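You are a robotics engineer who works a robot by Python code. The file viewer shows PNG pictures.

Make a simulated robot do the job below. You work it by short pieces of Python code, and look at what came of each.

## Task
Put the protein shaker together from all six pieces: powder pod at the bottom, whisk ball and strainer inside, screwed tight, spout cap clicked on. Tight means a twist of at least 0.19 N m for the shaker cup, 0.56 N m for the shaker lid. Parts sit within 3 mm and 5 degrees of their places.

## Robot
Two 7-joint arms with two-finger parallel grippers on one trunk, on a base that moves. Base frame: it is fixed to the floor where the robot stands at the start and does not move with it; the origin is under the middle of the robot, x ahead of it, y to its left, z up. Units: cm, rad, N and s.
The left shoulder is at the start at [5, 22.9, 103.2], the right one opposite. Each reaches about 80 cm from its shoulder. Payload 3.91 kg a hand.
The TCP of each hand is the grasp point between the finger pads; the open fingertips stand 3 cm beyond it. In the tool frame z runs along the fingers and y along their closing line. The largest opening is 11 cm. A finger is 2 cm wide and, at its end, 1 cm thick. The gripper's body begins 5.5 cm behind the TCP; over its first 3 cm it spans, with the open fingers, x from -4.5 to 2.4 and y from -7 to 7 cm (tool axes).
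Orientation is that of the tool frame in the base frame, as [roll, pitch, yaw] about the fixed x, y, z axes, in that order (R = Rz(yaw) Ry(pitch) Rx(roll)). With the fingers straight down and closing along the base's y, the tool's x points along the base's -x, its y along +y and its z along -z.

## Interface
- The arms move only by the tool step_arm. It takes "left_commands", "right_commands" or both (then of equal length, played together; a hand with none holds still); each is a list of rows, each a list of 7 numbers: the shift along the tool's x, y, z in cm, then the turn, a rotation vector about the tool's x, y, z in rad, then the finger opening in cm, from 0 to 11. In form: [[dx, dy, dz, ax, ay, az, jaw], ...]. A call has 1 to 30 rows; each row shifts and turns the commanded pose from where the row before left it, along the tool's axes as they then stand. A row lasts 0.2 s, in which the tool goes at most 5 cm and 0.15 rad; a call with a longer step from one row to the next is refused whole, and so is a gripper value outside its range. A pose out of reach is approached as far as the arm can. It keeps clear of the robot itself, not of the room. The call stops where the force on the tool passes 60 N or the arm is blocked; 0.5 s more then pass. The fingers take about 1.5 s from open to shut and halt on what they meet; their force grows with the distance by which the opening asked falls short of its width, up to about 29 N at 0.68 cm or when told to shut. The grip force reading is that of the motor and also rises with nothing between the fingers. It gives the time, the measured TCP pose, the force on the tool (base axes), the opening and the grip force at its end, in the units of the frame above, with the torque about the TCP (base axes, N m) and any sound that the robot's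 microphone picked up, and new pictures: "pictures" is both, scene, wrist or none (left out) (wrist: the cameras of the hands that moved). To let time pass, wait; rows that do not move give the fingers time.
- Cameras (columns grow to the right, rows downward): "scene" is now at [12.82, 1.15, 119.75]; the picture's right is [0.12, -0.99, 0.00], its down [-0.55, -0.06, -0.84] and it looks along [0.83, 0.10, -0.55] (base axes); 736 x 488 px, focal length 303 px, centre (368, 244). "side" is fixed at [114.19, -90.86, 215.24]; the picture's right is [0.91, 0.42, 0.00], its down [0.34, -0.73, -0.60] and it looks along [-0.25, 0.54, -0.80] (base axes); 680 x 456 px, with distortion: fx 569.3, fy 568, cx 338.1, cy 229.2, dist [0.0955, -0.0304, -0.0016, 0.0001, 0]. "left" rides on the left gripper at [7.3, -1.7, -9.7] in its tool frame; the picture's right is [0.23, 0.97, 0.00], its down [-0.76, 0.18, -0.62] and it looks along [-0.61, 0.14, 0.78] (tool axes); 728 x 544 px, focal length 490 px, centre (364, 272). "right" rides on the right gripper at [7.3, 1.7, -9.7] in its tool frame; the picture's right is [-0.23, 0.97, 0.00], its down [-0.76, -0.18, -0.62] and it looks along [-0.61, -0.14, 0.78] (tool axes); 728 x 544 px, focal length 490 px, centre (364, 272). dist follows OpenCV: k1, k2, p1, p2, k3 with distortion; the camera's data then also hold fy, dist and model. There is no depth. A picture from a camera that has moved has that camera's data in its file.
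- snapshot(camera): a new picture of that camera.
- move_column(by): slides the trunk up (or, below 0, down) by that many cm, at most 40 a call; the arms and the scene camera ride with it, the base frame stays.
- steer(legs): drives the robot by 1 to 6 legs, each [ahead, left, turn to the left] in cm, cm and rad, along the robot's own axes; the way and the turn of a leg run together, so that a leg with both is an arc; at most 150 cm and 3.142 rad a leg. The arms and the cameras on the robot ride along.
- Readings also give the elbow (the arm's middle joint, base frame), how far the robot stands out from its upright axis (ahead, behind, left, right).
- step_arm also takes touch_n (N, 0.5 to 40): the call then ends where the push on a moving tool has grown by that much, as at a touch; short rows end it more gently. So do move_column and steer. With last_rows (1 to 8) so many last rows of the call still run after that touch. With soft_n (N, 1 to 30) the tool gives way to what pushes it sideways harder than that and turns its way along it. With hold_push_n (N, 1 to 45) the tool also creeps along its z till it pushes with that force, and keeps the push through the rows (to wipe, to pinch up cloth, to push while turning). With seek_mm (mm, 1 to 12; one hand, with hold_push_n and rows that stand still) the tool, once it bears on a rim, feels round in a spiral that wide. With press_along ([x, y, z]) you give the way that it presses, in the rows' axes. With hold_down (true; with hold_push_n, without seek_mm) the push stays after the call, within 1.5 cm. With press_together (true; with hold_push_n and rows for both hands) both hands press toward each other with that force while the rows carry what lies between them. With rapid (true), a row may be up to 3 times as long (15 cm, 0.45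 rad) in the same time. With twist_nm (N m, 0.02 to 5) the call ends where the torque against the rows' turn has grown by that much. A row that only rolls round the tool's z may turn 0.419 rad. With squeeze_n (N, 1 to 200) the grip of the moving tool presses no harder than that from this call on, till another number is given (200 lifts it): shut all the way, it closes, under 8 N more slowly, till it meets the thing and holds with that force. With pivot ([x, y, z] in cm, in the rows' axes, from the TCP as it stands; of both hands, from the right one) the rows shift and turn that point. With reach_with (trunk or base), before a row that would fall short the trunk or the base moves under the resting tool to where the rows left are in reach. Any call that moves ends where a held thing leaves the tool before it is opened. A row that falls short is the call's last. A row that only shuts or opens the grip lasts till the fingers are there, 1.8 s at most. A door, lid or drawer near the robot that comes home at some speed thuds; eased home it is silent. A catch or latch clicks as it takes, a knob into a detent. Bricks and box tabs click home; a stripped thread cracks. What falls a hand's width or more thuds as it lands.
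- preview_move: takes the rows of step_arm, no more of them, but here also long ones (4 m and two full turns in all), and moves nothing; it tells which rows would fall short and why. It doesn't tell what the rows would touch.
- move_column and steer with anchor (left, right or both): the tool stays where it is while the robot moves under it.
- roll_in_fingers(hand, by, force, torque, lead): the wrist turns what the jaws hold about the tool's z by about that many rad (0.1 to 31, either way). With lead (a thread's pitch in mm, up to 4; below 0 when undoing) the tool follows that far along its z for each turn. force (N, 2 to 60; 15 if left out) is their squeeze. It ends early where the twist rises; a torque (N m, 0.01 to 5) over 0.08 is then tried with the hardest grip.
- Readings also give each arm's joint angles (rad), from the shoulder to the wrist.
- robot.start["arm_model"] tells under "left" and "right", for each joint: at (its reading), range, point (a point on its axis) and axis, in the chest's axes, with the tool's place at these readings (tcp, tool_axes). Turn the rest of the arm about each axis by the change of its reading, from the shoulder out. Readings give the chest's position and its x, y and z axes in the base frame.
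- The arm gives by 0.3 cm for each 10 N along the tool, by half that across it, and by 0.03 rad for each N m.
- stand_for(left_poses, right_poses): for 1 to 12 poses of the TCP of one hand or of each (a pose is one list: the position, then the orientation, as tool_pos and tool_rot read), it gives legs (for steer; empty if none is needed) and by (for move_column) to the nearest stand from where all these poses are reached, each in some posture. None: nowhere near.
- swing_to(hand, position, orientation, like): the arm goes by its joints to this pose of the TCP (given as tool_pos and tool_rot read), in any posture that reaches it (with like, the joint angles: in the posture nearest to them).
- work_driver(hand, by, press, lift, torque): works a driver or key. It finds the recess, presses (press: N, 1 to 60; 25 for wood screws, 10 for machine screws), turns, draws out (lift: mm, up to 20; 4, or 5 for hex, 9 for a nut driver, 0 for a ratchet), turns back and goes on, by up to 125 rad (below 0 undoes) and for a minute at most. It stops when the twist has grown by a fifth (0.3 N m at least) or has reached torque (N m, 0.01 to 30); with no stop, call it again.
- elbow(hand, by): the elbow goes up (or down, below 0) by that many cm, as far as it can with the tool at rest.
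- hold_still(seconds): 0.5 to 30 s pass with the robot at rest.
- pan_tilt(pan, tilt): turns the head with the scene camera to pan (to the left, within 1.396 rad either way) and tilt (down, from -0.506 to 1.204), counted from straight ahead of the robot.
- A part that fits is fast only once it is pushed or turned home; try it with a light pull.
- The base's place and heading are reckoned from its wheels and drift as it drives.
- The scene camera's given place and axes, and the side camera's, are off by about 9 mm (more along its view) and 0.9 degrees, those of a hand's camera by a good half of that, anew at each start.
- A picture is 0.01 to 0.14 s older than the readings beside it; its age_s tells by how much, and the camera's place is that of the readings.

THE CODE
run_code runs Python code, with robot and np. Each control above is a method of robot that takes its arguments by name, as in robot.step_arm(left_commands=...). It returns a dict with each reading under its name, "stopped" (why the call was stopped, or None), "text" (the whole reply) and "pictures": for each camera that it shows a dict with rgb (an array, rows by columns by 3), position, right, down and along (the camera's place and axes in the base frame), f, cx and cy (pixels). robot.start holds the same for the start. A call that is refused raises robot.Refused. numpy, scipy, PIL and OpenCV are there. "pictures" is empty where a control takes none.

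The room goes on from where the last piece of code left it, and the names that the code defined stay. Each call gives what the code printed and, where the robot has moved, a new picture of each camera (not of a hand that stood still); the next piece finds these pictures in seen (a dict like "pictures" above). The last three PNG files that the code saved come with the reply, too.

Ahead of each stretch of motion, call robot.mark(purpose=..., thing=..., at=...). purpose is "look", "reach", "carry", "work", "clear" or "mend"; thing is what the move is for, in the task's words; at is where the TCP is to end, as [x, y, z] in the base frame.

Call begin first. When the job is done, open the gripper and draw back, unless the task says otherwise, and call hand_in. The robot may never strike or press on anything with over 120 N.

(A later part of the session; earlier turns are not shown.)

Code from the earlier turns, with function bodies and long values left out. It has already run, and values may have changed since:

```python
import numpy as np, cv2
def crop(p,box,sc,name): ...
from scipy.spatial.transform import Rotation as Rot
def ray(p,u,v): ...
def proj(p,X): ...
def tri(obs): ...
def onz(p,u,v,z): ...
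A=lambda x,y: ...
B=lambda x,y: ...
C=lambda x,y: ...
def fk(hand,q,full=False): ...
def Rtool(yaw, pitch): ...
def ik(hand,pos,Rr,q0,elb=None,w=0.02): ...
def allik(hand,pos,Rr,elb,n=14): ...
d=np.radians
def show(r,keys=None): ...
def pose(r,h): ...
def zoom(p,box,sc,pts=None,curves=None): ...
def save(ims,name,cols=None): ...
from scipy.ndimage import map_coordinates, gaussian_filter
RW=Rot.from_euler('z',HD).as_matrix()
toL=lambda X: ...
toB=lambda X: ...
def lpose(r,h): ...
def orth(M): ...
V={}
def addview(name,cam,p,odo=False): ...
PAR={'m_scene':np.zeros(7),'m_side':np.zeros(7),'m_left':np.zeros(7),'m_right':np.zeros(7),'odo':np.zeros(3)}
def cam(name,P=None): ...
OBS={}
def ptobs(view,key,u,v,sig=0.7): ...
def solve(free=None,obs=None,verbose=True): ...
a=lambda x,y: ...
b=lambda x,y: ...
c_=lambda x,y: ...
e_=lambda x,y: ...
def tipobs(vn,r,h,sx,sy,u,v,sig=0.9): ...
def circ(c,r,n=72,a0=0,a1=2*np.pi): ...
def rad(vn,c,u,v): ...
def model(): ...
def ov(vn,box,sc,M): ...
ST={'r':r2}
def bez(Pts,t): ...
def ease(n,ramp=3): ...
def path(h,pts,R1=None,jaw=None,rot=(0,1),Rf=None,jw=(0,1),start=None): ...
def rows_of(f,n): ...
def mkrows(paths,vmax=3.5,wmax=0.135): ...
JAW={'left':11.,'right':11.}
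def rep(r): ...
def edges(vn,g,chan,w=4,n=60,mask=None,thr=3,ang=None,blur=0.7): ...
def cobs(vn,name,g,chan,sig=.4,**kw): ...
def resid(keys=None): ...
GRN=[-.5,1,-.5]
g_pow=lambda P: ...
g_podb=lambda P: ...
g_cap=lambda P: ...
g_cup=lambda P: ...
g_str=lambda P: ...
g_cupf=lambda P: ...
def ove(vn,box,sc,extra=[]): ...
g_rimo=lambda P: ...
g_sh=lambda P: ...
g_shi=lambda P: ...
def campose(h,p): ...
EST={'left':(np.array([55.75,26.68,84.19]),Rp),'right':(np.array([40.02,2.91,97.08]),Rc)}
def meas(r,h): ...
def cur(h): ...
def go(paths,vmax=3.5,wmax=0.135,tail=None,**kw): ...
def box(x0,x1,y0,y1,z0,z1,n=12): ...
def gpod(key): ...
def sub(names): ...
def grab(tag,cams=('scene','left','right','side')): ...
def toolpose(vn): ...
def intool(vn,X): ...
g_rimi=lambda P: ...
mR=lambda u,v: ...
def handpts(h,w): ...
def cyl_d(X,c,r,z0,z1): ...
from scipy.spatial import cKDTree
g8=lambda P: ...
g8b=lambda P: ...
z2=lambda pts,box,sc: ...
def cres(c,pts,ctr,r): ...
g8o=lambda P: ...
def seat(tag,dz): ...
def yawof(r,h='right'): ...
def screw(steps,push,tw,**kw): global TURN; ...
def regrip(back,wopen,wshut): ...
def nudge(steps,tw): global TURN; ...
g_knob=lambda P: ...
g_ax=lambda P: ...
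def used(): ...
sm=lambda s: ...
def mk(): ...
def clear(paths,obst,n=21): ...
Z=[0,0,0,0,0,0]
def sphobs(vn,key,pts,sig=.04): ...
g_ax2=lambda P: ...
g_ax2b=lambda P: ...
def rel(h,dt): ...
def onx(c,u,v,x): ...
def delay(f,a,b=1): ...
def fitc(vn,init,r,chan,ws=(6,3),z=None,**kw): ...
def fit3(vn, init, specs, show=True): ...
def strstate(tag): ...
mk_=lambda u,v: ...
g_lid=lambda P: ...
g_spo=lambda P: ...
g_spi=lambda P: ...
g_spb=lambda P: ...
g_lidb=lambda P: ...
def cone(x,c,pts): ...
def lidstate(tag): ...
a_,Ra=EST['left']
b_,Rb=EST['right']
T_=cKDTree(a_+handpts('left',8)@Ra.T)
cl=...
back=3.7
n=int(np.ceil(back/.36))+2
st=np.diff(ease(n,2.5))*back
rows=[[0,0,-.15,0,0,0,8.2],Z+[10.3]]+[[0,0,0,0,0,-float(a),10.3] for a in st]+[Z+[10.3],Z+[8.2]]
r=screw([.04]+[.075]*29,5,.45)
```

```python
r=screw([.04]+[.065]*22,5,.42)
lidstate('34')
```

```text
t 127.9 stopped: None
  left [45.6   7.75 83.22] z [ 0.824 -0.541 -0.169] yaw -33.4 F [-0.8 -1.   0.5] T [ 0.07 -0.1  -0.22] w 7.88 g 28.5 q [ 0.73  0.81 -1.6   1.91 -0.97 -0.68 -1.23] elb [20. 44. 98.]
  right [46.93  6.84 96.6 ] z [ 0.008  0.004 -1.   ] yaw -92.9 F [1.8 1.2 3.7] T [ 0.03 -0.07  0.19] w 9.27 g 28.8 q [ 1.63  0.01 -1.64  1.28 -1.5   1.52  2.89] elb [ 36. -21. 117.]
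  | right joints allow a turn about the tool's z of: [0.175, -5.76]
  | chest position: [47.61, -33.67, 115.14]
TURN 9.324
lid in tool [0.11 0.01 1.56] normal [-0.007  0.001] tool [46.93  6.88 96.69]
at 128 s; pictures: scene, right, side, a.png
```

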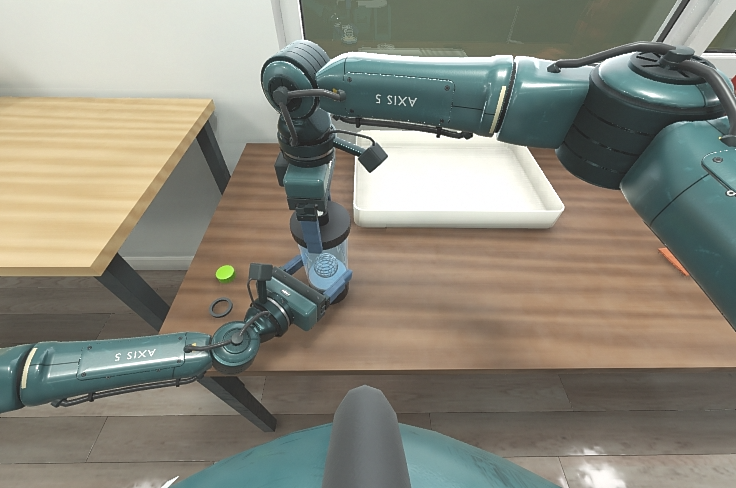

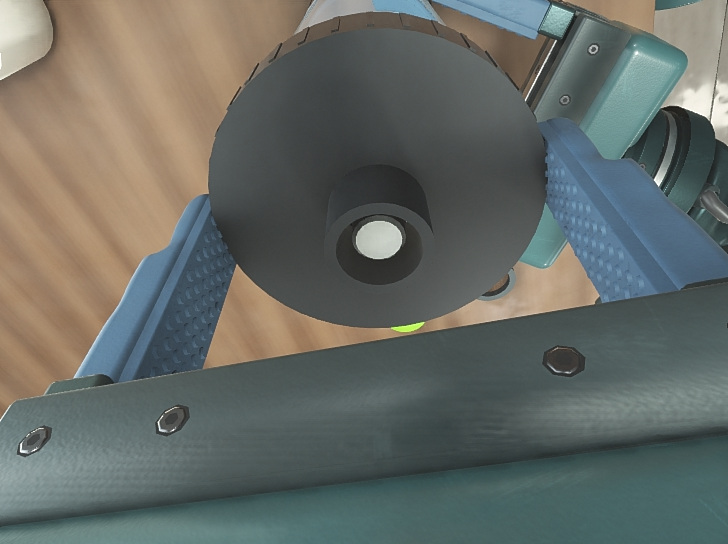

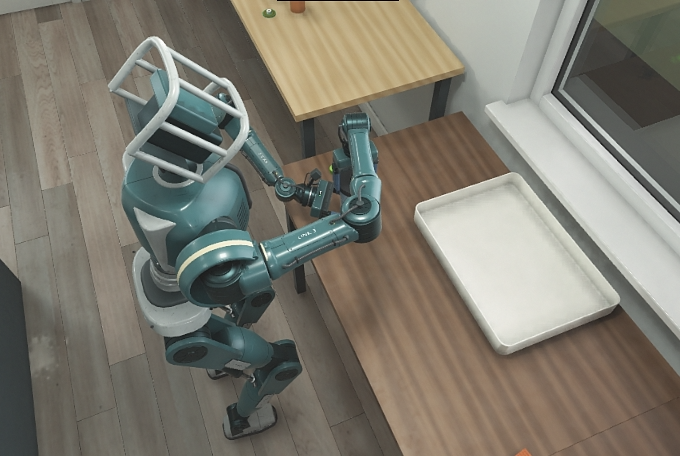

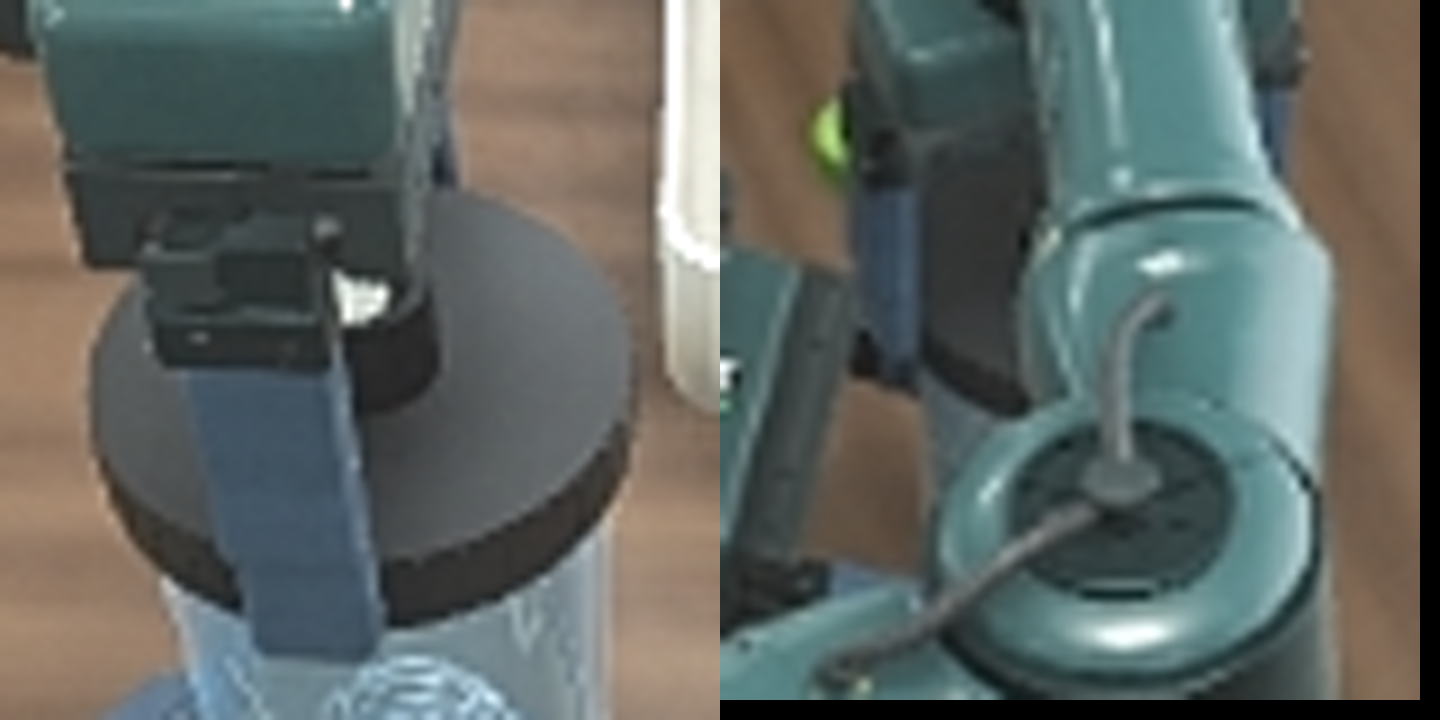

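```python
back=1.7;n=int(np.ceil(back/.34))+2;st=np.diff(ease(n,2.5))*back
rows=[[0,0,-.12,0,0,0,8.2],Z+[10.3],[.08,0,0,0,0,0,10.3]]+[[0,0,0,0,0,-float(a),10.3] for a in st]+[Z+[10.3],Z+[8.2]]
r=rep(robot.step_arm(right_commands=rows))
assert 9.1<r['right_gripper_width']<9.45
lidstate('35')
r=nudge([.03]*10,.62)
```

```text
t 130.9 stopped: None
  left [45.65  7.74 83.22] z [ 0.826 -0.537 -0.171] yaw -33.1 F [-0.9 -1.7 -0.5] T [ 0.09  0.01 -0.04] w 7.88 g 27.9 q [ 0.74  0.81 -1.6   1.92 -0.96 -0.69 -1.23] elb [20. 44. 98.]
  right [46.86  6.86 96.51] z [ 0.004  0.005 -1.   ] yaw 4.1 F [0.6 1.5 0.6] T [ 0.04 -0.02  0.03] w 9.31 g 28.4 q [ 1.61  0.01 -1.61  1.28 -1.52  1.54  1.2 ] elb [ 36. -21. 116.]
  | left_mean force: [0.3, -0.01, 0.29]
  | right_mean force: [-0.26, 0.44, -0.1]
  | right joints allow a turn about the tool's z of: [1.745, -4.189]
  | chest position: [47.62, -33.66, 115.14]
lid in tool [0.19 0.01 1.48] normal [-0.001 -0.006] tool [46.89  6.85 96.59]
t 132.6 stopped: stopped in row 5 (right hand): the torque grew by the amount asked; the commanded pose is now the measured one
  left [45.7   7.86 83.13] z [ 0.817 -0.55  -0.173] yaw -34.1 F [-0.5 -0.9  0.1] T [ 0.01 -0.01 -0.04] w 7.88 g 27.8 q [ 0.74  0.81 -1.6   1.91 -0.97 -0.66 -1.22] elb [20. 44. 99.]
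  right [46.87  6.81 96.52] z [ 0.004  0.006 -1.   ] yaw -1.4 F [-0.1  1.4  1.4] T [0.02 0.01 0.  ] w 9.3 g 28.7 q [ 1.61  0.01 -1.61  1.28 -1.52  1.53  1.29] elb [ 36. -22. 116.]
  | right joints allow a turn about the tool's z of: [1.745, -4.189]
  | chest position: [47.62, -33.67, 115.14]
  | stopped in row 5 (right hand): the torque grew by the amount asked; the commanded pose is now the measured one
TURN 9.42
at 133 s; pictures: scene, right, side, a.png
```

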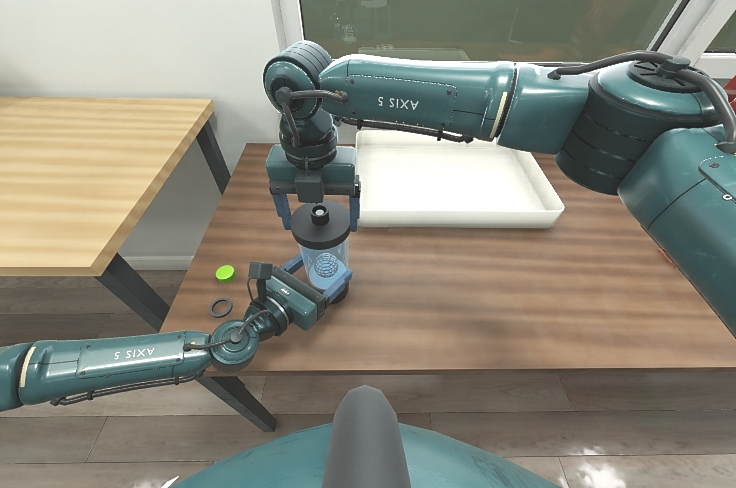

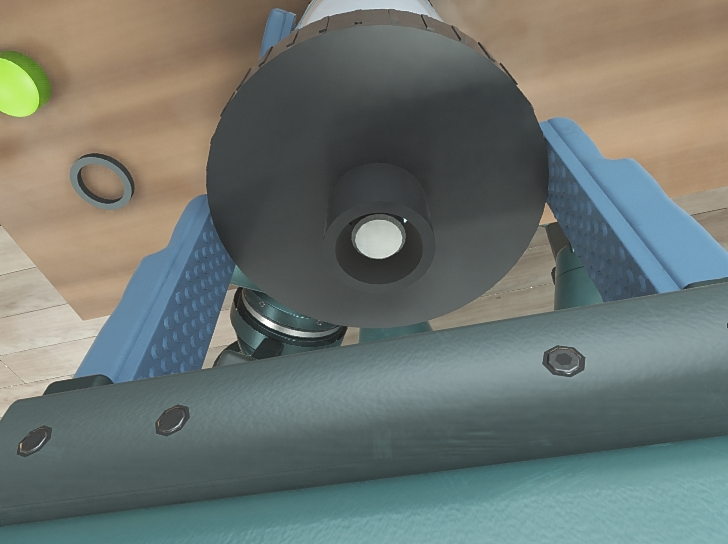

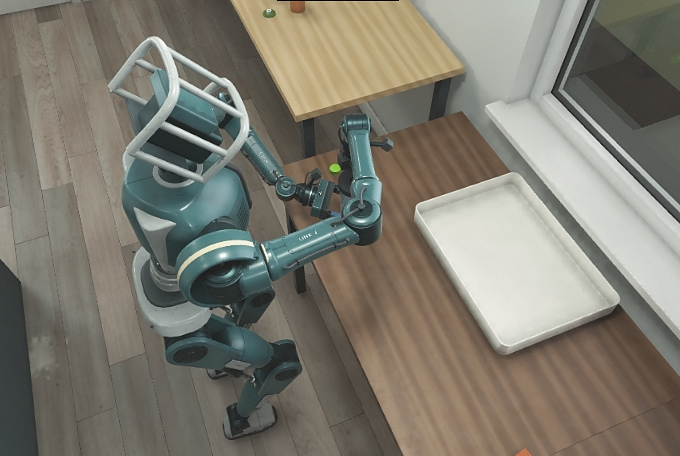

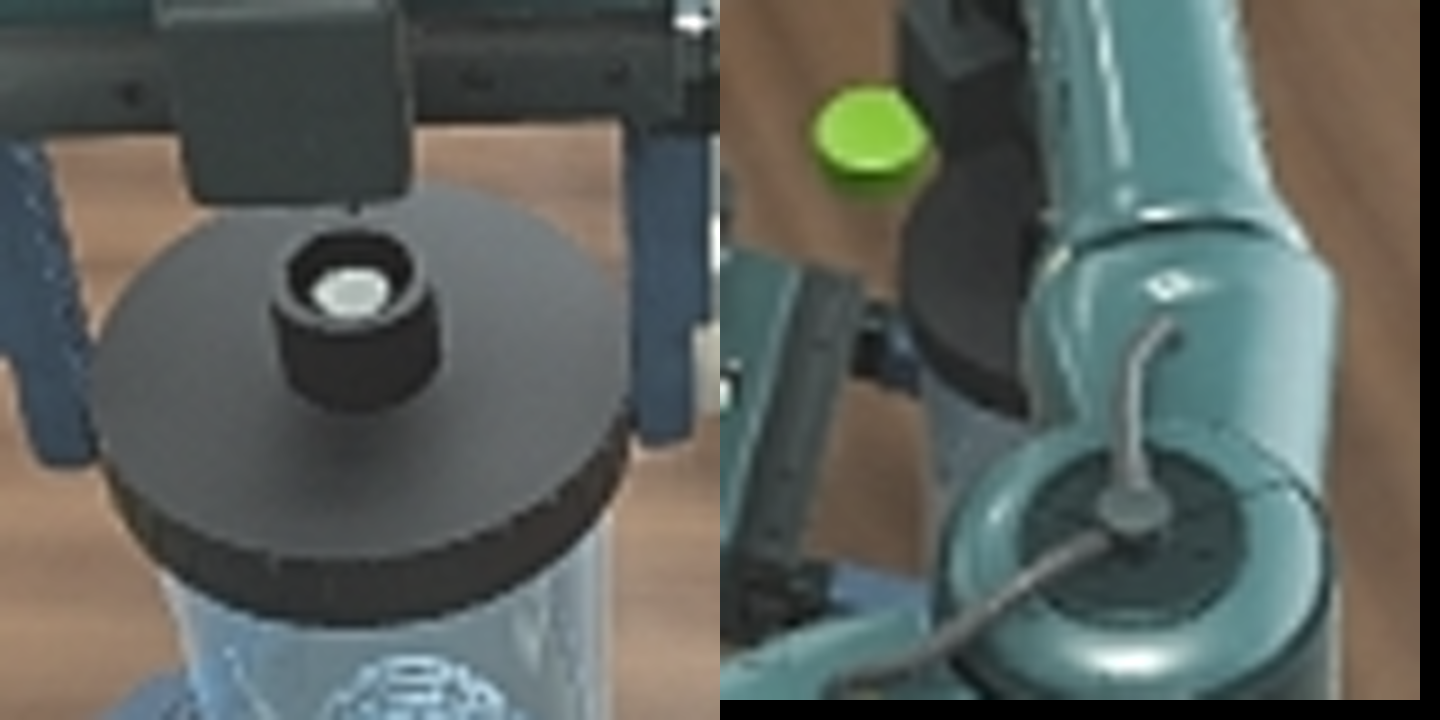

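```python
grab('36')
r=nudge([.012]*5,.9)
```

```text
t 134.1 stopped: None
  left [45.67  7.83 83.12] z [ 0.804 -0.568 -0.175] yaw -35.3 F [0.4 0.2 0.2] T [-0.07  0.06 -0.73] w 7.88 g 27.8 q [ 0.74  0.82 -1.59  1.91 -0.99 -0.63 -1.2 ] elb [21. 44. 98.]
  right [46.92  6.67 96.61] z [ 0.004  0.002 -1.   ] yaw -3.2 F [-0.5  0.5 -0.9] T [-0.04 -0.04  0.8 ] w 9.3 g 29.0 q [ 1.61  0.01 -1.62  1.28 -1.52  1.54  1.33] elb [ 36. -21. 116.]
  | right joints allow a turn about the tool's z of: [1.571, -4.189]
  | chest position: [47.63, -33.66, 115.14]
TURN 9.451
at 134 s; pictures: scene, side
```

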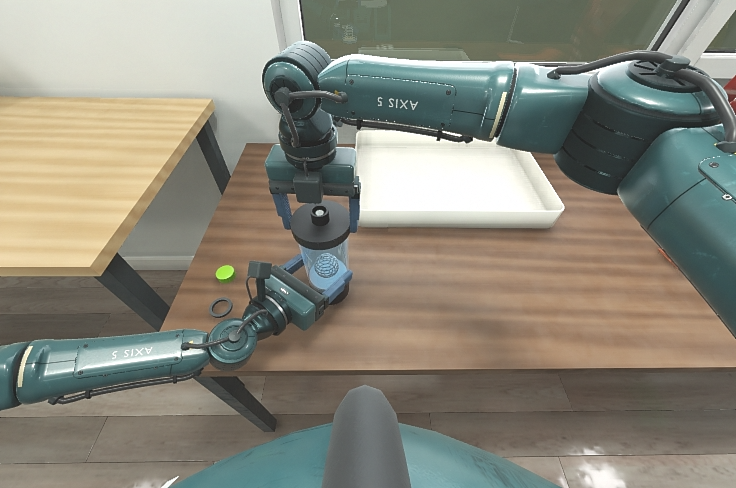

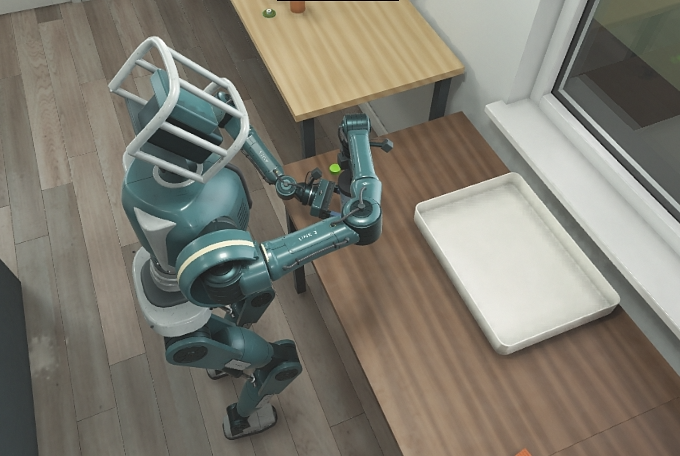

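```python
grab('37')
def shift(a,b,box):
    A_=cv2.cvtColor(V[a]['rgb'][box[1]:box[3],box[0]:box[2]],cv2.COLOR_RGB2GRAY).astype(np.float32)
    B_=cv2.cvtColor(V[b]['rgb'][max(0,box[1]-8):box[3]+8,box[0]-12:box[2]+12],cv2.COLOR_RGB2GRAY).astype(np.float32)
    hp=lambda x:cv2.resize(x-gaussian_filter(x,3),None,fx=4,fy=4,interpolation=cv2.INTER_CUBIC)
    m=cv2.matchTemplate(hp(B_),hp(A_),cv2.TM_CCOEFF_NORMED);y,x=np.unravel_index(m.argmax(),m.shape);return x/4-12,y/4-min(8,box[1]),round(float(m.max()),2)
for a_,b_ in(('21','34'),('34','35'),('35','36'),('36','37')):
    print(a_,b_,'cup text',shift('left'+a_,'left'+b_,(215,105,280,185)),'lid ribs',shift('right'+a_,'right'+b_,(320,9,440,34)))
for t in('34','35','36','37'):
    print(t,[round(float(np.arctan2(Rr[0,1],-Rr[1,1])),4) for Rr in(toolpose('left'+t)[1],toolpose('right'+t)[1])])
save([zoom(V['right'+t],(290,0,470,60),6) for t in('34','35','36','37')],'a.png',1)
```

```text
21 34 cup text (np.float64(0.0), np.float64(0.25), 0.99) lid ribs (np.float64(3.5), np.float64(7.5), 0.08)
34 35 cup text (np.float64(0.0), np.float64(-0.25), 0.99) lid ribs (np.float64(-1.0), np.float64(-3.0), 0.72)
35 36 cup text (np.float64(0.0), np.float64(-0.75), 0.99) lid ribs (np.float64(0.0), np.float64(0.0), 0.9)
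36 37 cup text (np.float64(-0.5), np.float64(1.25), 0.98) lid ribs (np.float64(0.0), np.float64(0.0), 0.91)
34 [-0.5819, -1.6226]
35 [-0.5796, 0.0721]
36 [-0.5965, -0.0202]
37 [-0.6195, -0.0563]
at 134 s; pictures: a.png
```

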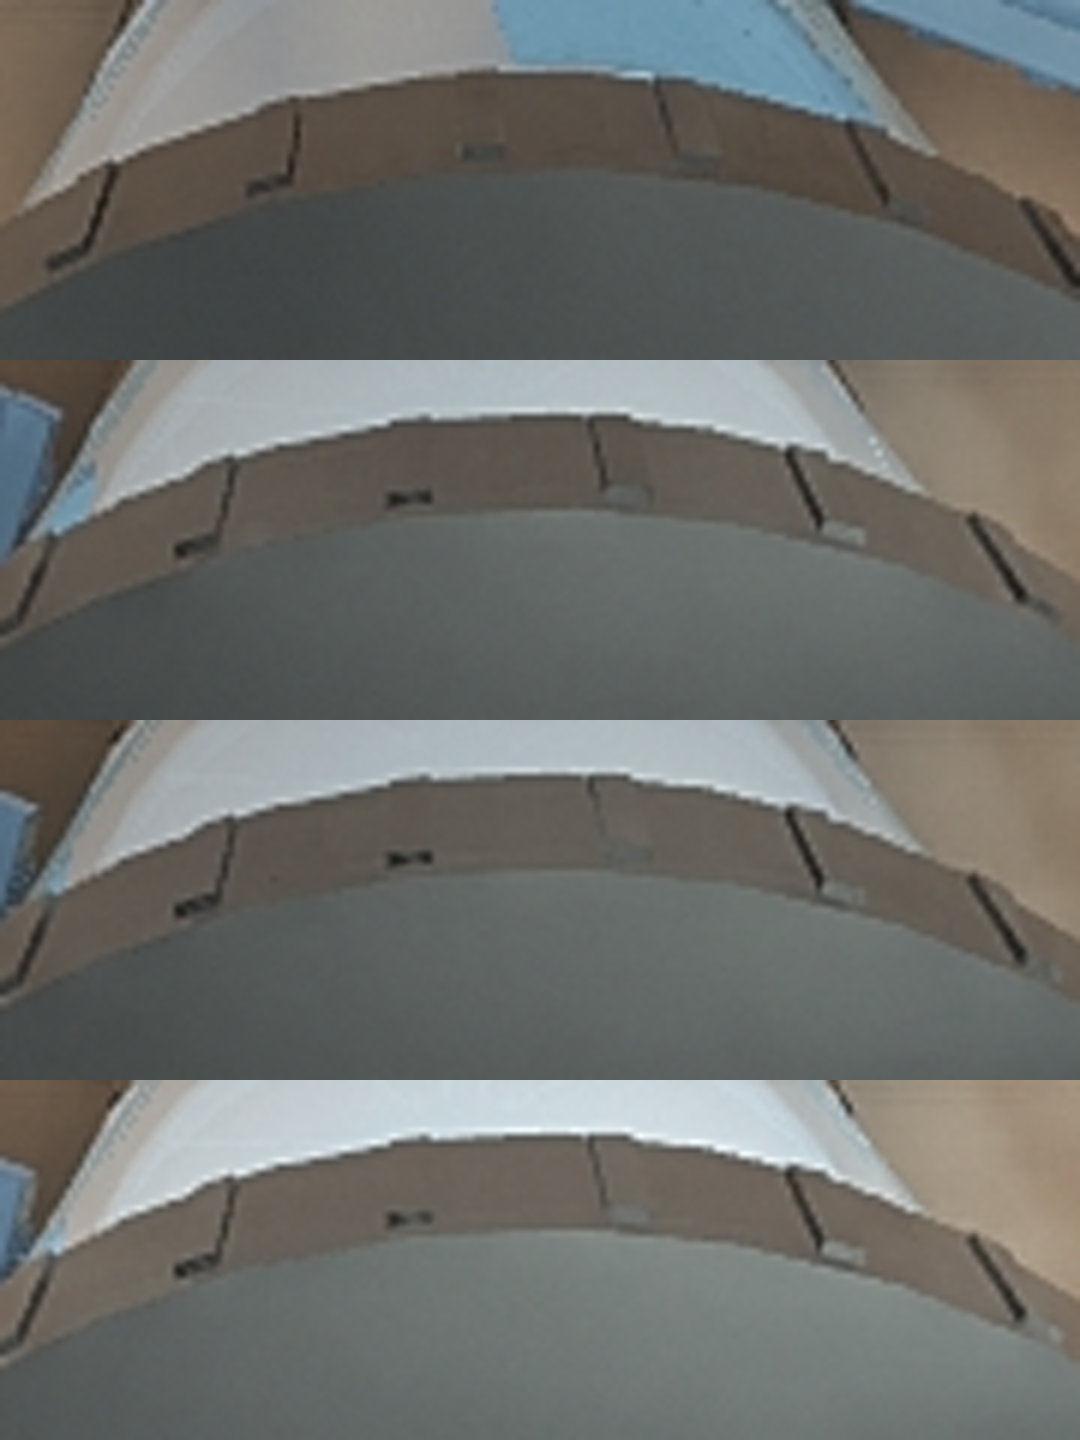

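```python
r=nudge([.0145]*5,.5)
```

```text
t 135.4 stopped: None
  left [45.78  7.69 83.16] z [ 0.803 -0.57  -0.174] yaw -35.5 F [ 1.2 -0.4  1. ] T [-0.05  0.08 -0.81] w 7.88 g 28.1 q [ 0.74  0.82 -1.59  1.9  -0.99 -0.63 -1.2 ] elb [21. 44. 98.]
  right [46.93  6.72 96.62] z [-0.001  0.003 -1.   ] yaw -6.9 F [-1.8 -0.1  0.4] T [0.02 0.1  0.87] w 9.3 g 29.4 q [ 1.61  0.01 -1.61  1.28 -1.52  1.54  1.39] elb [ 36. -21. 116.]
  | right joints allow a turn about the tool's z of: [1.571, -4.363]
  | chest position: [47.63, -33.66, 115.14]
TURN 9.515
at 135 s; pictures: scene, right, side
```

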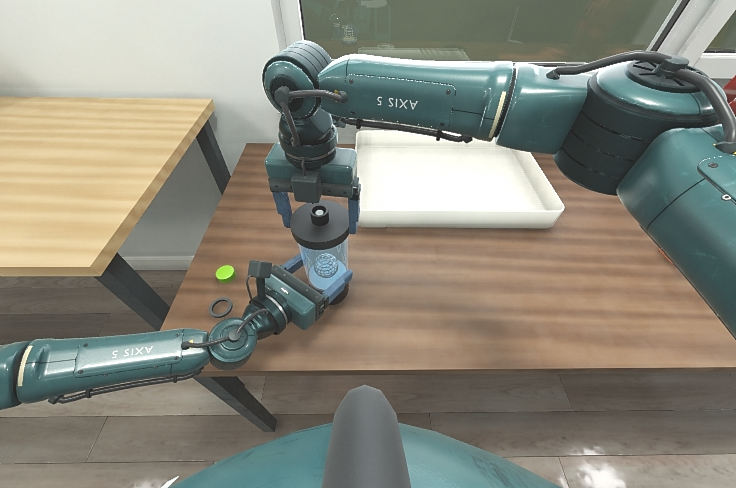

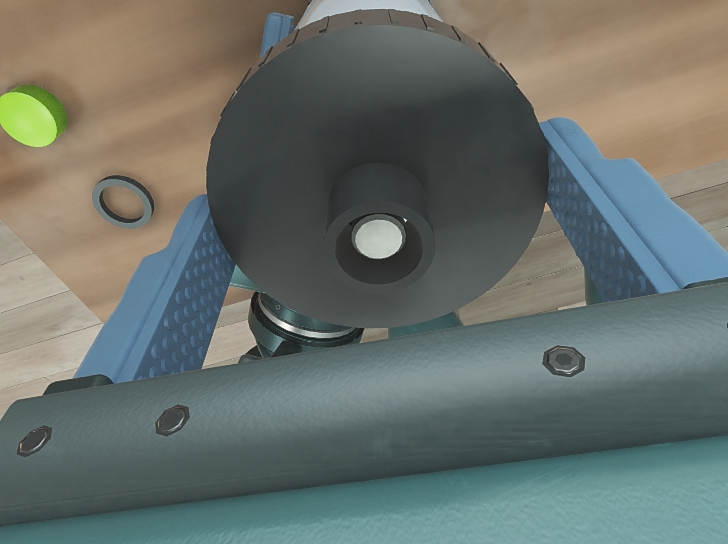

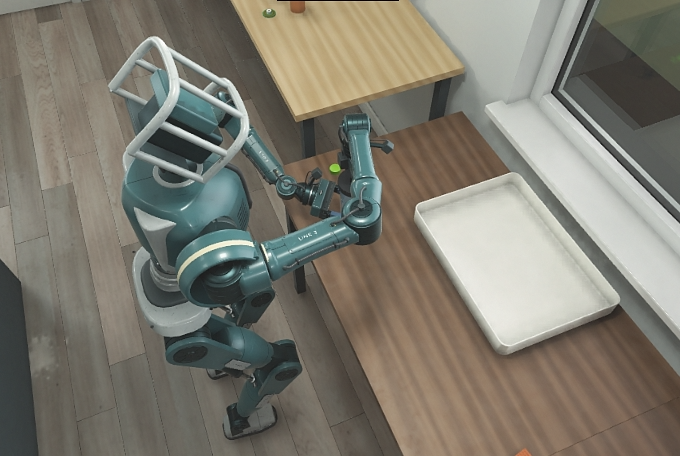

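```python
grab('38')
print('cup text',shift('left37','left38',(215,105,280,185)),'lid ribs',shift('right37','right38',(320,9,440,34)),'pod ribs',[shift('left'+a_,'left'+b_,(198,365,225,412)) for a_,b_ in(('34','36'),('36','37'),('37','38'))])
print([round(float(np.arctan2(Rr[0,1],-Rr[1,1])),4) for Rr in(toolpose('left38')[1],toolpose('right38')[1])])
save([zoom(V['left'+t],(150,60,480,450),2) for t in('37','38')],'a.png')
ims=[(255*(zoom(V['right'+t],(335,200,425,280),5)/255)**.6).astype(np.uint8) for t in('31','33','35','36','37','38')]
save(ims,'b.png',3)
```

```text
cup text (np.float64(-12.0), np.float64(-1.5), 0.27) lid ribs (np.float64(0.0), np.float64(0.0), 0.91) pod ribs [(np.float64(-0.25), np.float64(0.0), 0.95), (np.float64(0.0), np.float64(-0.5), 0.96), (np.float64(-2.5), np.float64(4.0), 0.82)]
[-0.6224, -0.1217]
at 135 s; pictures: a.png, b.png
```

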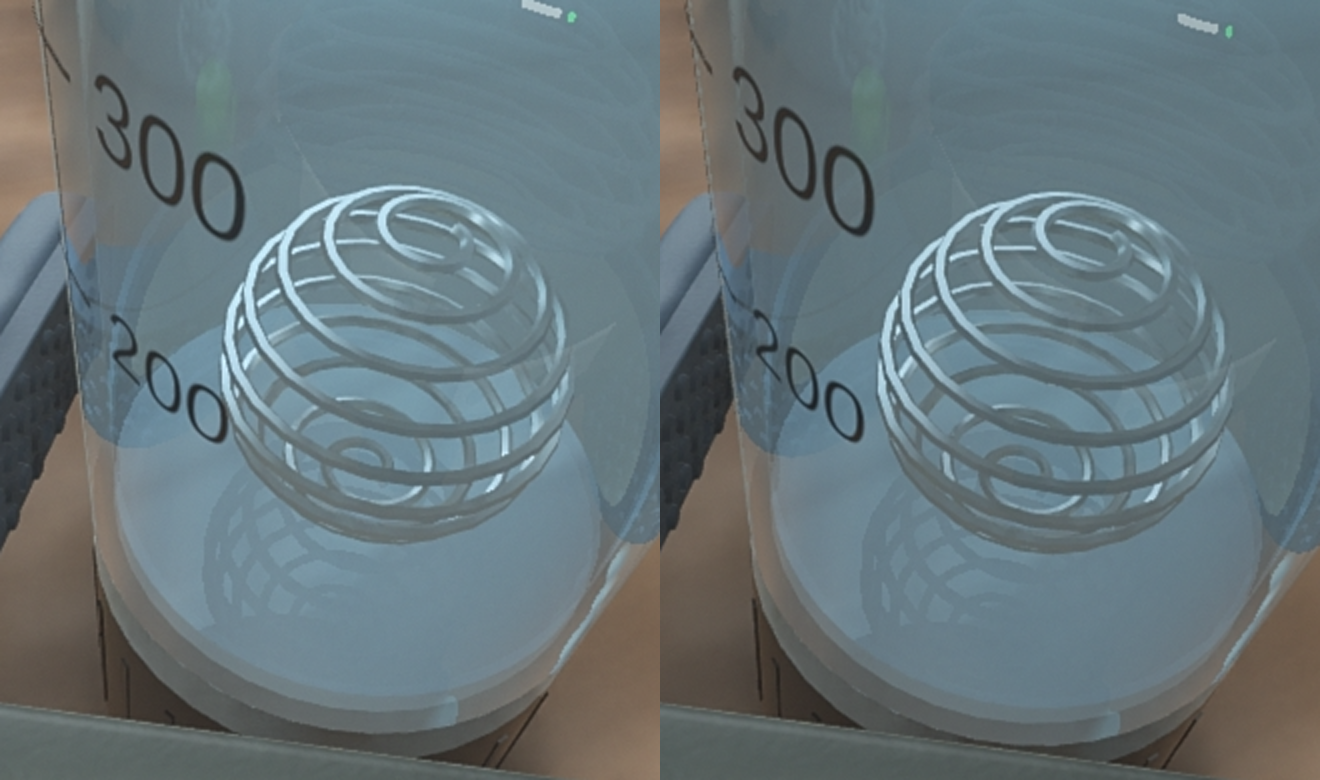

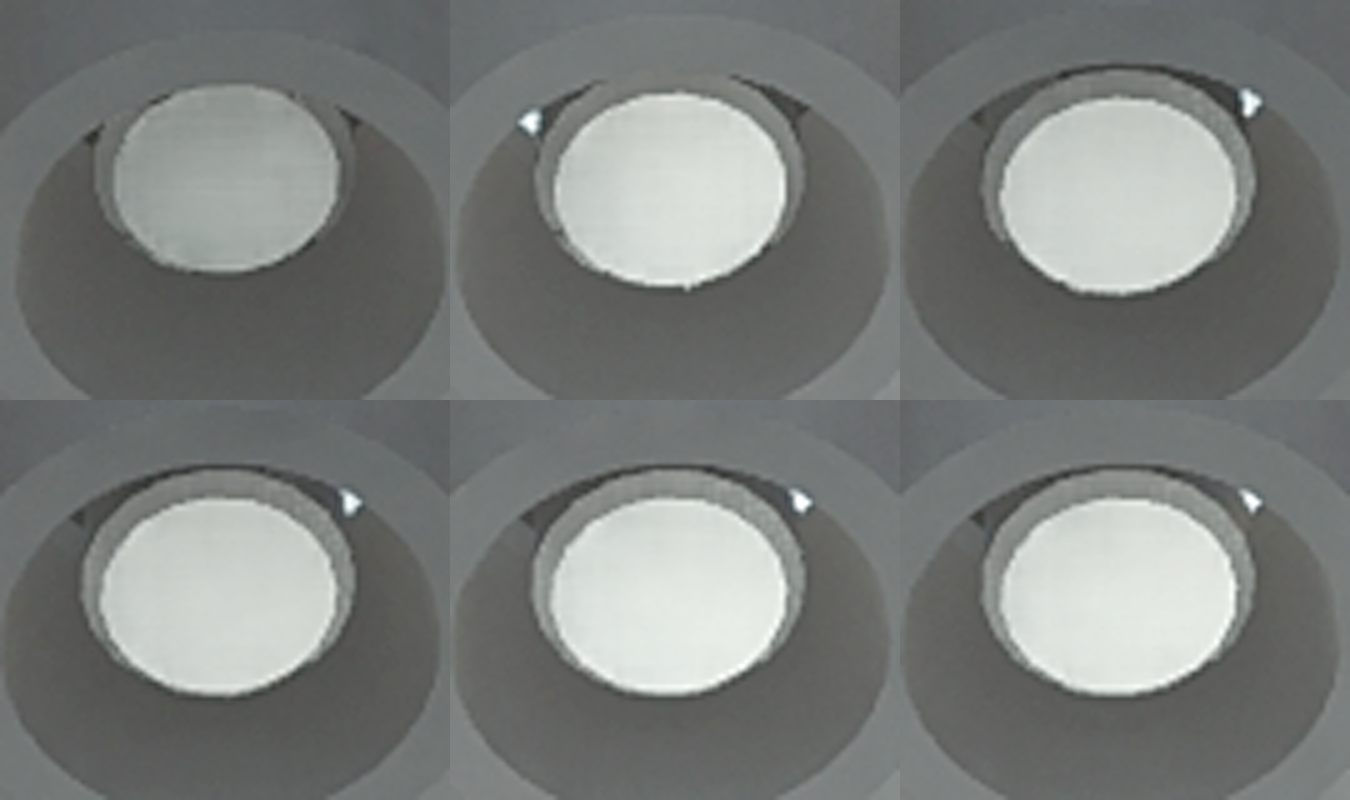

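```python
robot.mark(purpose='clear',thing='shaker lid and shaker cup',at=toB([40,-20,104]).tolist())
r=rep(robot.step_arm(left_commands=[Z+[6.9],Z+[10]],right_commands=[Z+[10.8],Z+[10.8]],pictures='wrist'))
assert r['left_gripper_width']>9.6 and r['right_gripper_width']>10.4
JAW.update(left=10,right=10.8)
for h in EST: EST[h]=meas(r,h)
pl,Rl=EST['left'];pr,Rr_=EST['right'];cap=PAR['p_cap'].copy();print(cap)
AX=np.array([47.05,6.8,94.44])
paths={'left':path('left',[pl-9*Rl[:,2]+[0,0,.5],[35,19,89],[43,29,90],[*cap[:2],87],[*cap[:2],83.5]],Rf=lambda s:Rtool(d(-34+34*s),d(10+80*sm(s))),rot=(.12,.92),jaw=5.6,jw=(.4,.9)),
       'right':path('right',[pr+[0,0,7],pr+[0,0,8],[44,-8,105],[40,-20,104]],Rtool(d(30),d(90)),rot=(.25,1))}
OB={'cup':(AX,4.2,75,93.3),'lid':(AX,4.75,93.3,95.2),'spout':(AX,1.4,95,97.2)}
clear(paths,OB)
pv=robot.preview_move(**mkrows(paths))['text'];print(pv)
```

```text
t 136.3 stopped: None
  left [45.74  7.72 83.15] z [ 0.819 -0.548 -0.17 ] yaw -33.9 F [-0.8  0.9  0.1] T [0.   0.   0.02] w 9.94 g 0.0 q [ 0.74  0.81 -1.59  1.91 -0.97 -0.67 -1.22] elb [20. 44. 98.]
  right [46.97  6.71 96.47] z [ 0.002  0.006 -1.   ] yaw -8.7 F [ 0.1 -0.1  0.6] T [0.01 0.01 0.  ] w 10.79 g 0.0 q [ 1.61  0.01 -1.62  1.28 -1.52  1.53  1.42] elb [ 36. -21. 116.]
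  | left_mean force: [0.41, 0.57, 0.02]
  | right_mean force: [-0.45, -0.09, 0.05]
  | left joints allow a turn about the tool's z of: [2.269, -6.283]
  | right joints allow a turn about the tool's z of: [1.571, -4.363]
  | chest position: [47.62, -33.66, 115.14]
[50.01004923 28.9354777  76.53940559]
left-cup [0.7, 0.7, 1.1, 1.7, 2.3, 3.0, 3.7, 4.3, 4.9, 5.7, 6.7, 7.8, 9.0, 9.1, 9.3, 9.7, 10.3, 10.7, 10.9, 10.9, 10.9]
left-lid [3.3, 5.5, 7.5, 8.0, 7.8, 7.6, 7.6, 7.7, 7.9, 8.4, 8.7, 8.8, 8.5, 8.5, 8.8, 9.2, 9.7, 10.3, 10.3, 10.4, 10.4]
left-table [4.5, 5.0, 5.6, 6.4, 7.4, 8.5, 9.3, 9.6, 9.8, 9.9, 9.9, 9.9, 9.7, 9.5, 9.2, 8.8, 8.2, 7.6, 6.9, 6.2, 5.3]
right-cup [1.2, 2.0, 3.0, 3.9, 4.7, 5.4, 6.0, 6.5, 7.0, 7.3, 7.6, 7.9, 8.0, 8.2, 8.7, 9.7, 11.3, 13.2, 15.4, 17.7, 20.1]
right-lid [0.6, 0.6, 1.0, 1.9, 2.8, 3.5, 4.1, 4.6, 5.1, 5.4, 5.7, 6.0, 6.1, 6.2, 6.7, 7.9, 9.6, 11.6, 14.0, 16.4, 18.9]
right-spout [3.9, 3.9, 3.9, 3.8, 3.6, 3.5, 3.4, 3.3, 3.2, 3.4, 3.7, 4.0, 4.4, 5.5, 7.1, 9.1, 11.4, 13.8, 16.4, 19.1, 21.7]
hands [5.0, 7.1, 9.0, 10.6, 11.5, 12.0, 11.9, 11.8, 12.0, 12.9, 13.5, 14.3, 15.7, 17.6, 19.9, 22.8, 26.0, 28.9, 32.0, 35.0, 37.8]
every row is in reach
at 136 s; pictures: scene, right, left, side
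```

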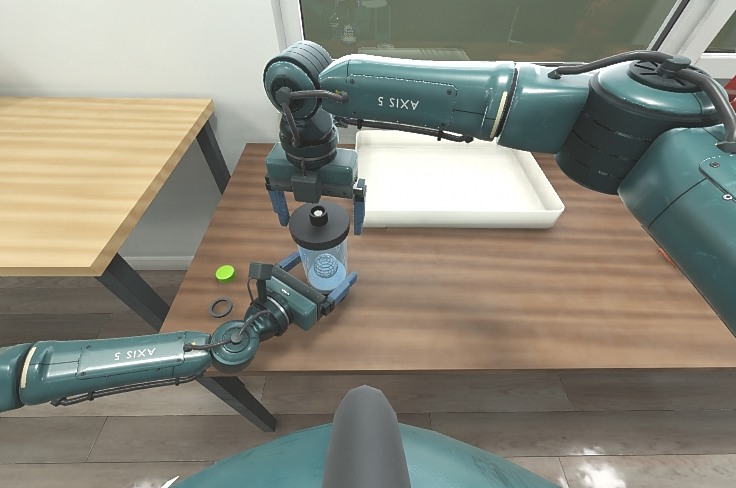

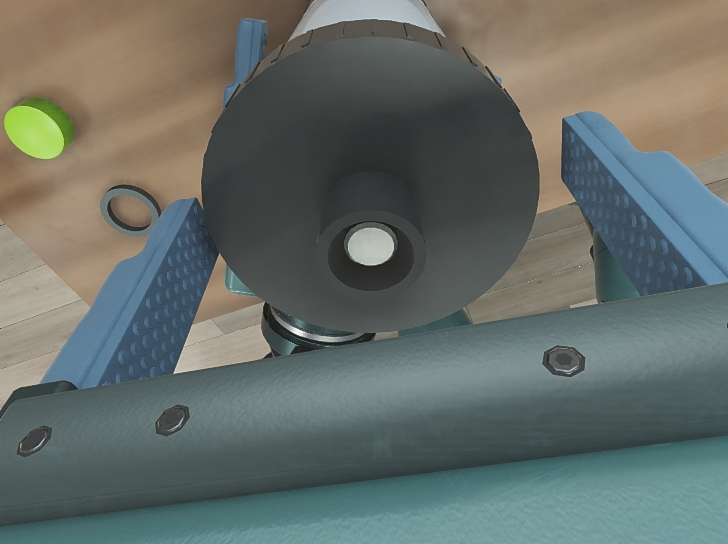

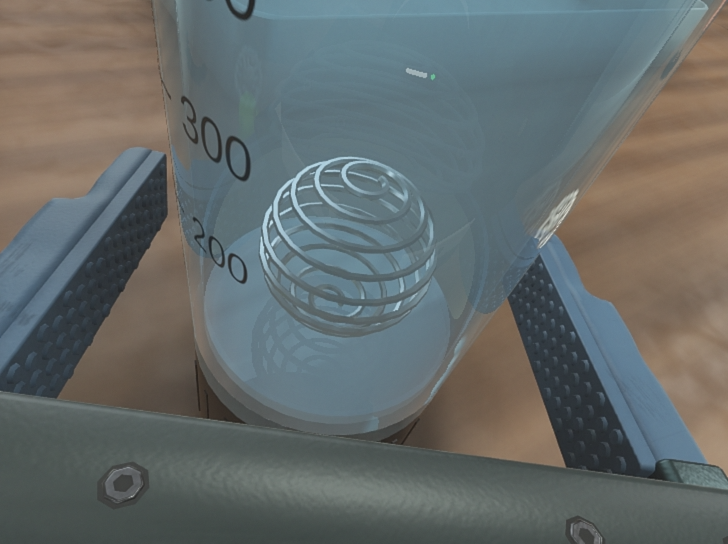

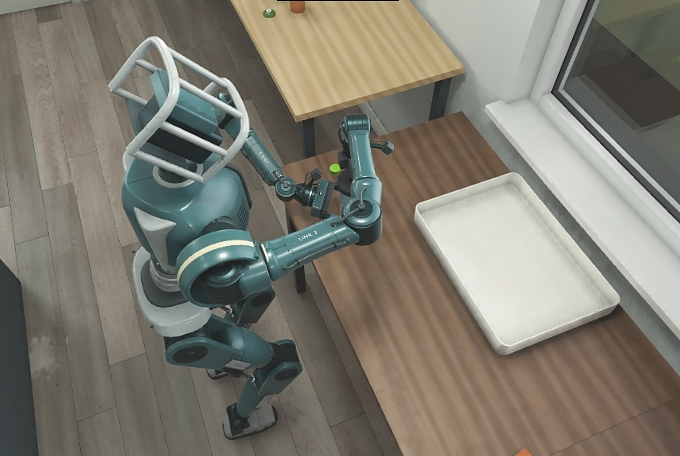

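```python
grab('39')
p,Rr=toolpose('right39')
lc=fitc('right39',p+Rr@[-.05,-.2,1.45],4.682,[-1,0,.7],ws=(6,3),thr=4,ang=(60,300),mask=lambda u,v:(u<380 and 110<v<185)or(u>400 and v>120))
print('lid top',lc,intool('right39',lc),EST['right'][0]+EST['right'][1]@intool('right39',lc))
paths['right']=path('right',[pr+[0,0,7],pr+[0,0,8],[44,-8,105],[40,-20,104]])
robot.mark(purpose='reach',thing='spout cap',at=toB([*cap[:2],78.4]).tolist())
r=go(paths)
grab('40')
cc=fitc('left40',cap,1.788,[0,1,0],ws=(9,3),thr=6);print(cc,intool('left40',cc),toolpose('left40')[1][:,2])
```

```text
('right39', 'tmp') 25 mean -0.01 rms 0.25
lid top [46.88252722  6.96131592 95.12198434] [ 0.00710154 -0.23241932  1.5055549 ] [46.92936777  6.98821136 95.09361973]
t 140.6 stopped: None
  left [50.12 28.86 83.5 ] z [-0.    -0.002 -1.   ] yaw -0.4 F [-0.2 -0.3 -0.6] T [ 0.01 -0.01  0.  ] w 5.57 g 0.1 q [ 1.36  0.87 -1.66  1.51  1.45 -1.31 -2.48] elb [ 26.  45. 110.]
  right [ 40.11 -20.03 103.83] z [ 0.005  0.008 -1.   ] yaw -8.6 F [-0.7  1.  -0.5] T [-0.01  0.   -0.01] w 10.79 g 0.1 q [ 1.71  0.9  -1.48  2.02 -1.4   1.71  1.28] elb [ 25. -46. 118.]
  | left joints allow a turn about the tool's z of: [0.524, -5.411]
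  | right joints allow a turn about the tool's z of: [1.745, -4.189]
  | chest position: [47.62, -33.68, 115.11]
  est left [50.01 28.92 83.53] meas-cmd [ 0.   -0.03  0.05]
  est right [ 40.04 -20.02 103.97] meas-cmd [ 0.08 -0.04 -0.05]
('left40', 'tmp') 60 mean -0.00 rms 0.24
[49.80166267 28.98402856 76.40379167] [-3.58595990e-02 -6.06298956e-03  7.06034051e+00] [-2.01583184e-03  4.57687449e-04 -9.99997863e-01]
at 141 s; pictures: scene, right, left, side
```

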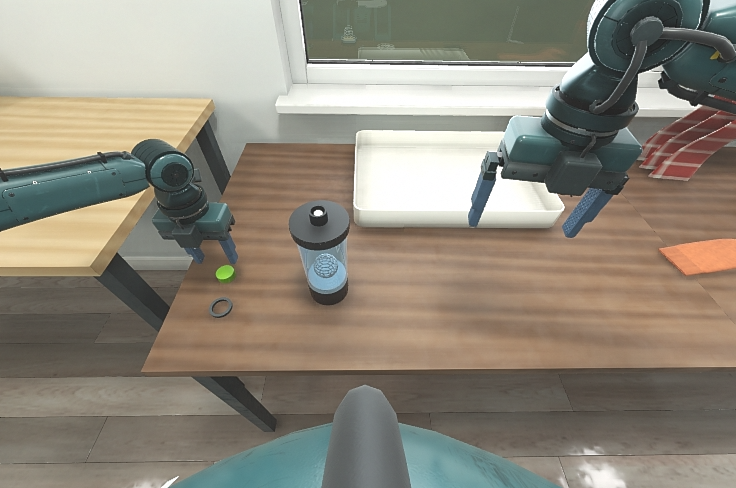

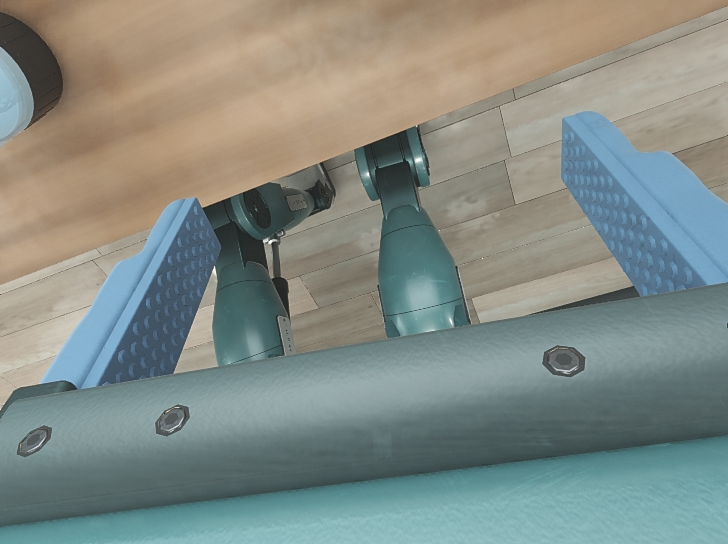

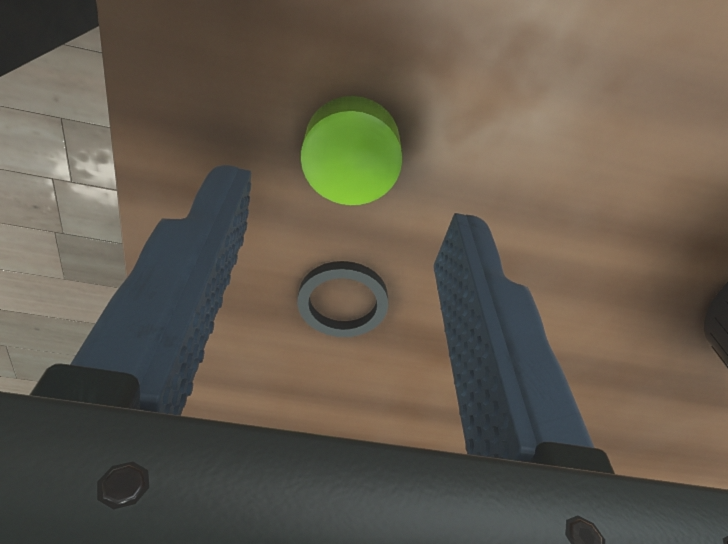

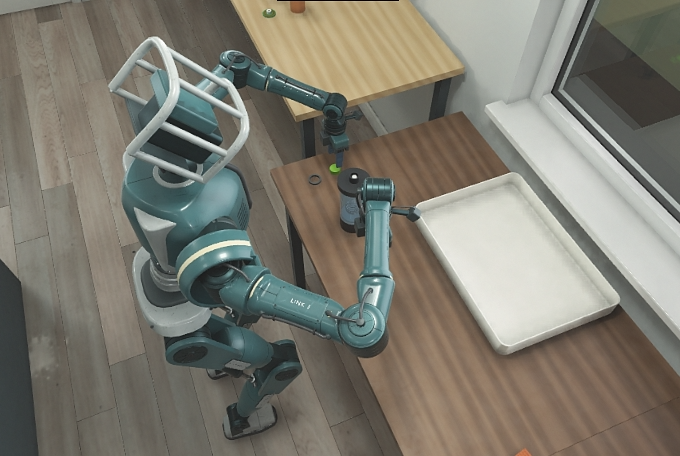

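```python
dl=intool('left40',cc)-[0,0,1.93]
r=go({'left':path('left',[rel('left',dl)],jaw=4.8)},vmax=1.2,touch_n=6)
grab('41');p,Rr=toolpose('left41')
cc=fitc('left41',p+Rr@[0,0,1.93],1.788,[0,1,0],ws=(9,3),thr=6);ct=intool('left41',cc);print(ct)
assert not r['stopped'] and np.abs(ct[:2]).max()<.2
r=rep(robot.step_arm(left_commands=[Z+[2.5]],pictures='wrist'));JAW['left']=2.5
grab('42');p,Rr=toolpose('left42')
cc=fitc('left42',p+Rr@[0,0,1.93],1.788,[0,1,0],ws=(5,3),thr=6);capT=intool('left42',cc);print(capT)
PAR['caph']=np.array([1.35]);cobs('left42','capb',lambda P:(cc-[0,0,P['caph'][0]],1.788),GRN,w=5,ang=(-50,50),n=20,thr=2);solve(['caph'],{1:OBS.pop(('left42','capb'))})
print(fitc('scene40',[46.9,6.97,95.1],4.682,[-1,0,0],ws=(2,),z=95.1,thr=3,ang=(95,265)))
```

```text
t 143.3 stopped: None
  left [50.04 28.82 78.27] z [-0.001 -0.002 -1.   ] yaw -0.4 F [ 0.6  0.4 -1.4] T [0.   0.04 0.  ] w 4.96 g 0.1 q [ 1.26  0.82 -1.68  1.42  1.4  -1.22 -2.5 ] elb [ 26.  44. 108.]
  right [ 40.13 -19.98 103.83] z [ 0.003  0.005 -1.   ] yaw -8.7 F [0.1 0.6 0.1] T [ 0.02 -0.01 -0.03] w 10.79 g 0.1 q [ 1.71  0.9  -1.48  2.02 -1.4   1.71  1.28] elb [ 25. -46. 118.]
  | left joints allow a turn about the tool's z of: [0.524, -5.585]
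  | chest position: [47.62, -33.67, 115.11]
  est left [50.   28.91 78.36] meas-cmd [ 0.05 -0.03 -0.07]
('left41', 'tmp') 58 mean -0.01 rms 0.32
[ 0.00642021 -0.00763077  1.8459442 ]
t 144.1 stopped: None
  left [50.03 28.85 78.25] z [-0.    -0.002 -1.   ] yaw -0.4 F [ 0.3 -0.4  0.9] T [-0.06  0.02  0.01] w 3.45 g 28.3 q [ 1.26  0.82 -1.68  1.42  1.4  -1.22 -2.5 ] elb [ 26.  44. 108.]
  right [ 40.12 -19.97 103.83] z [ 0.003  0.005 -1.   ] yaw -8.7 F [-0.9 -0.7  0. ] T [ 0.02 -0.04 -0.02] w 10.79 g 0.1 q [ 1.71  0.9  -1.48  2.02 -1.4   1.71  1.28] elb [ 25. -46. 118.]
  | left_mean force: [0.04, -0.18, -0.24]
  | right_mean force: [-0.06, 0.07, -0.34]
  | left joints allow a turn about the tool's z of: [0.524, -5.585]
  | chest position: [47.62, -33.67, 115.11]
('left42', 'tmp') 44 mean -0.04 rms 0.54
[ 0.02961888 -0.00418799  1.8038832 ]
rms 0.24
caph [1.489] +- [0.01]
('scene40', 'tmp') 48 mean -0.02 rms 1.00
[46.91588498  6.94218808 95.09996371]
at 144 s; pictures: scene, left, side
```

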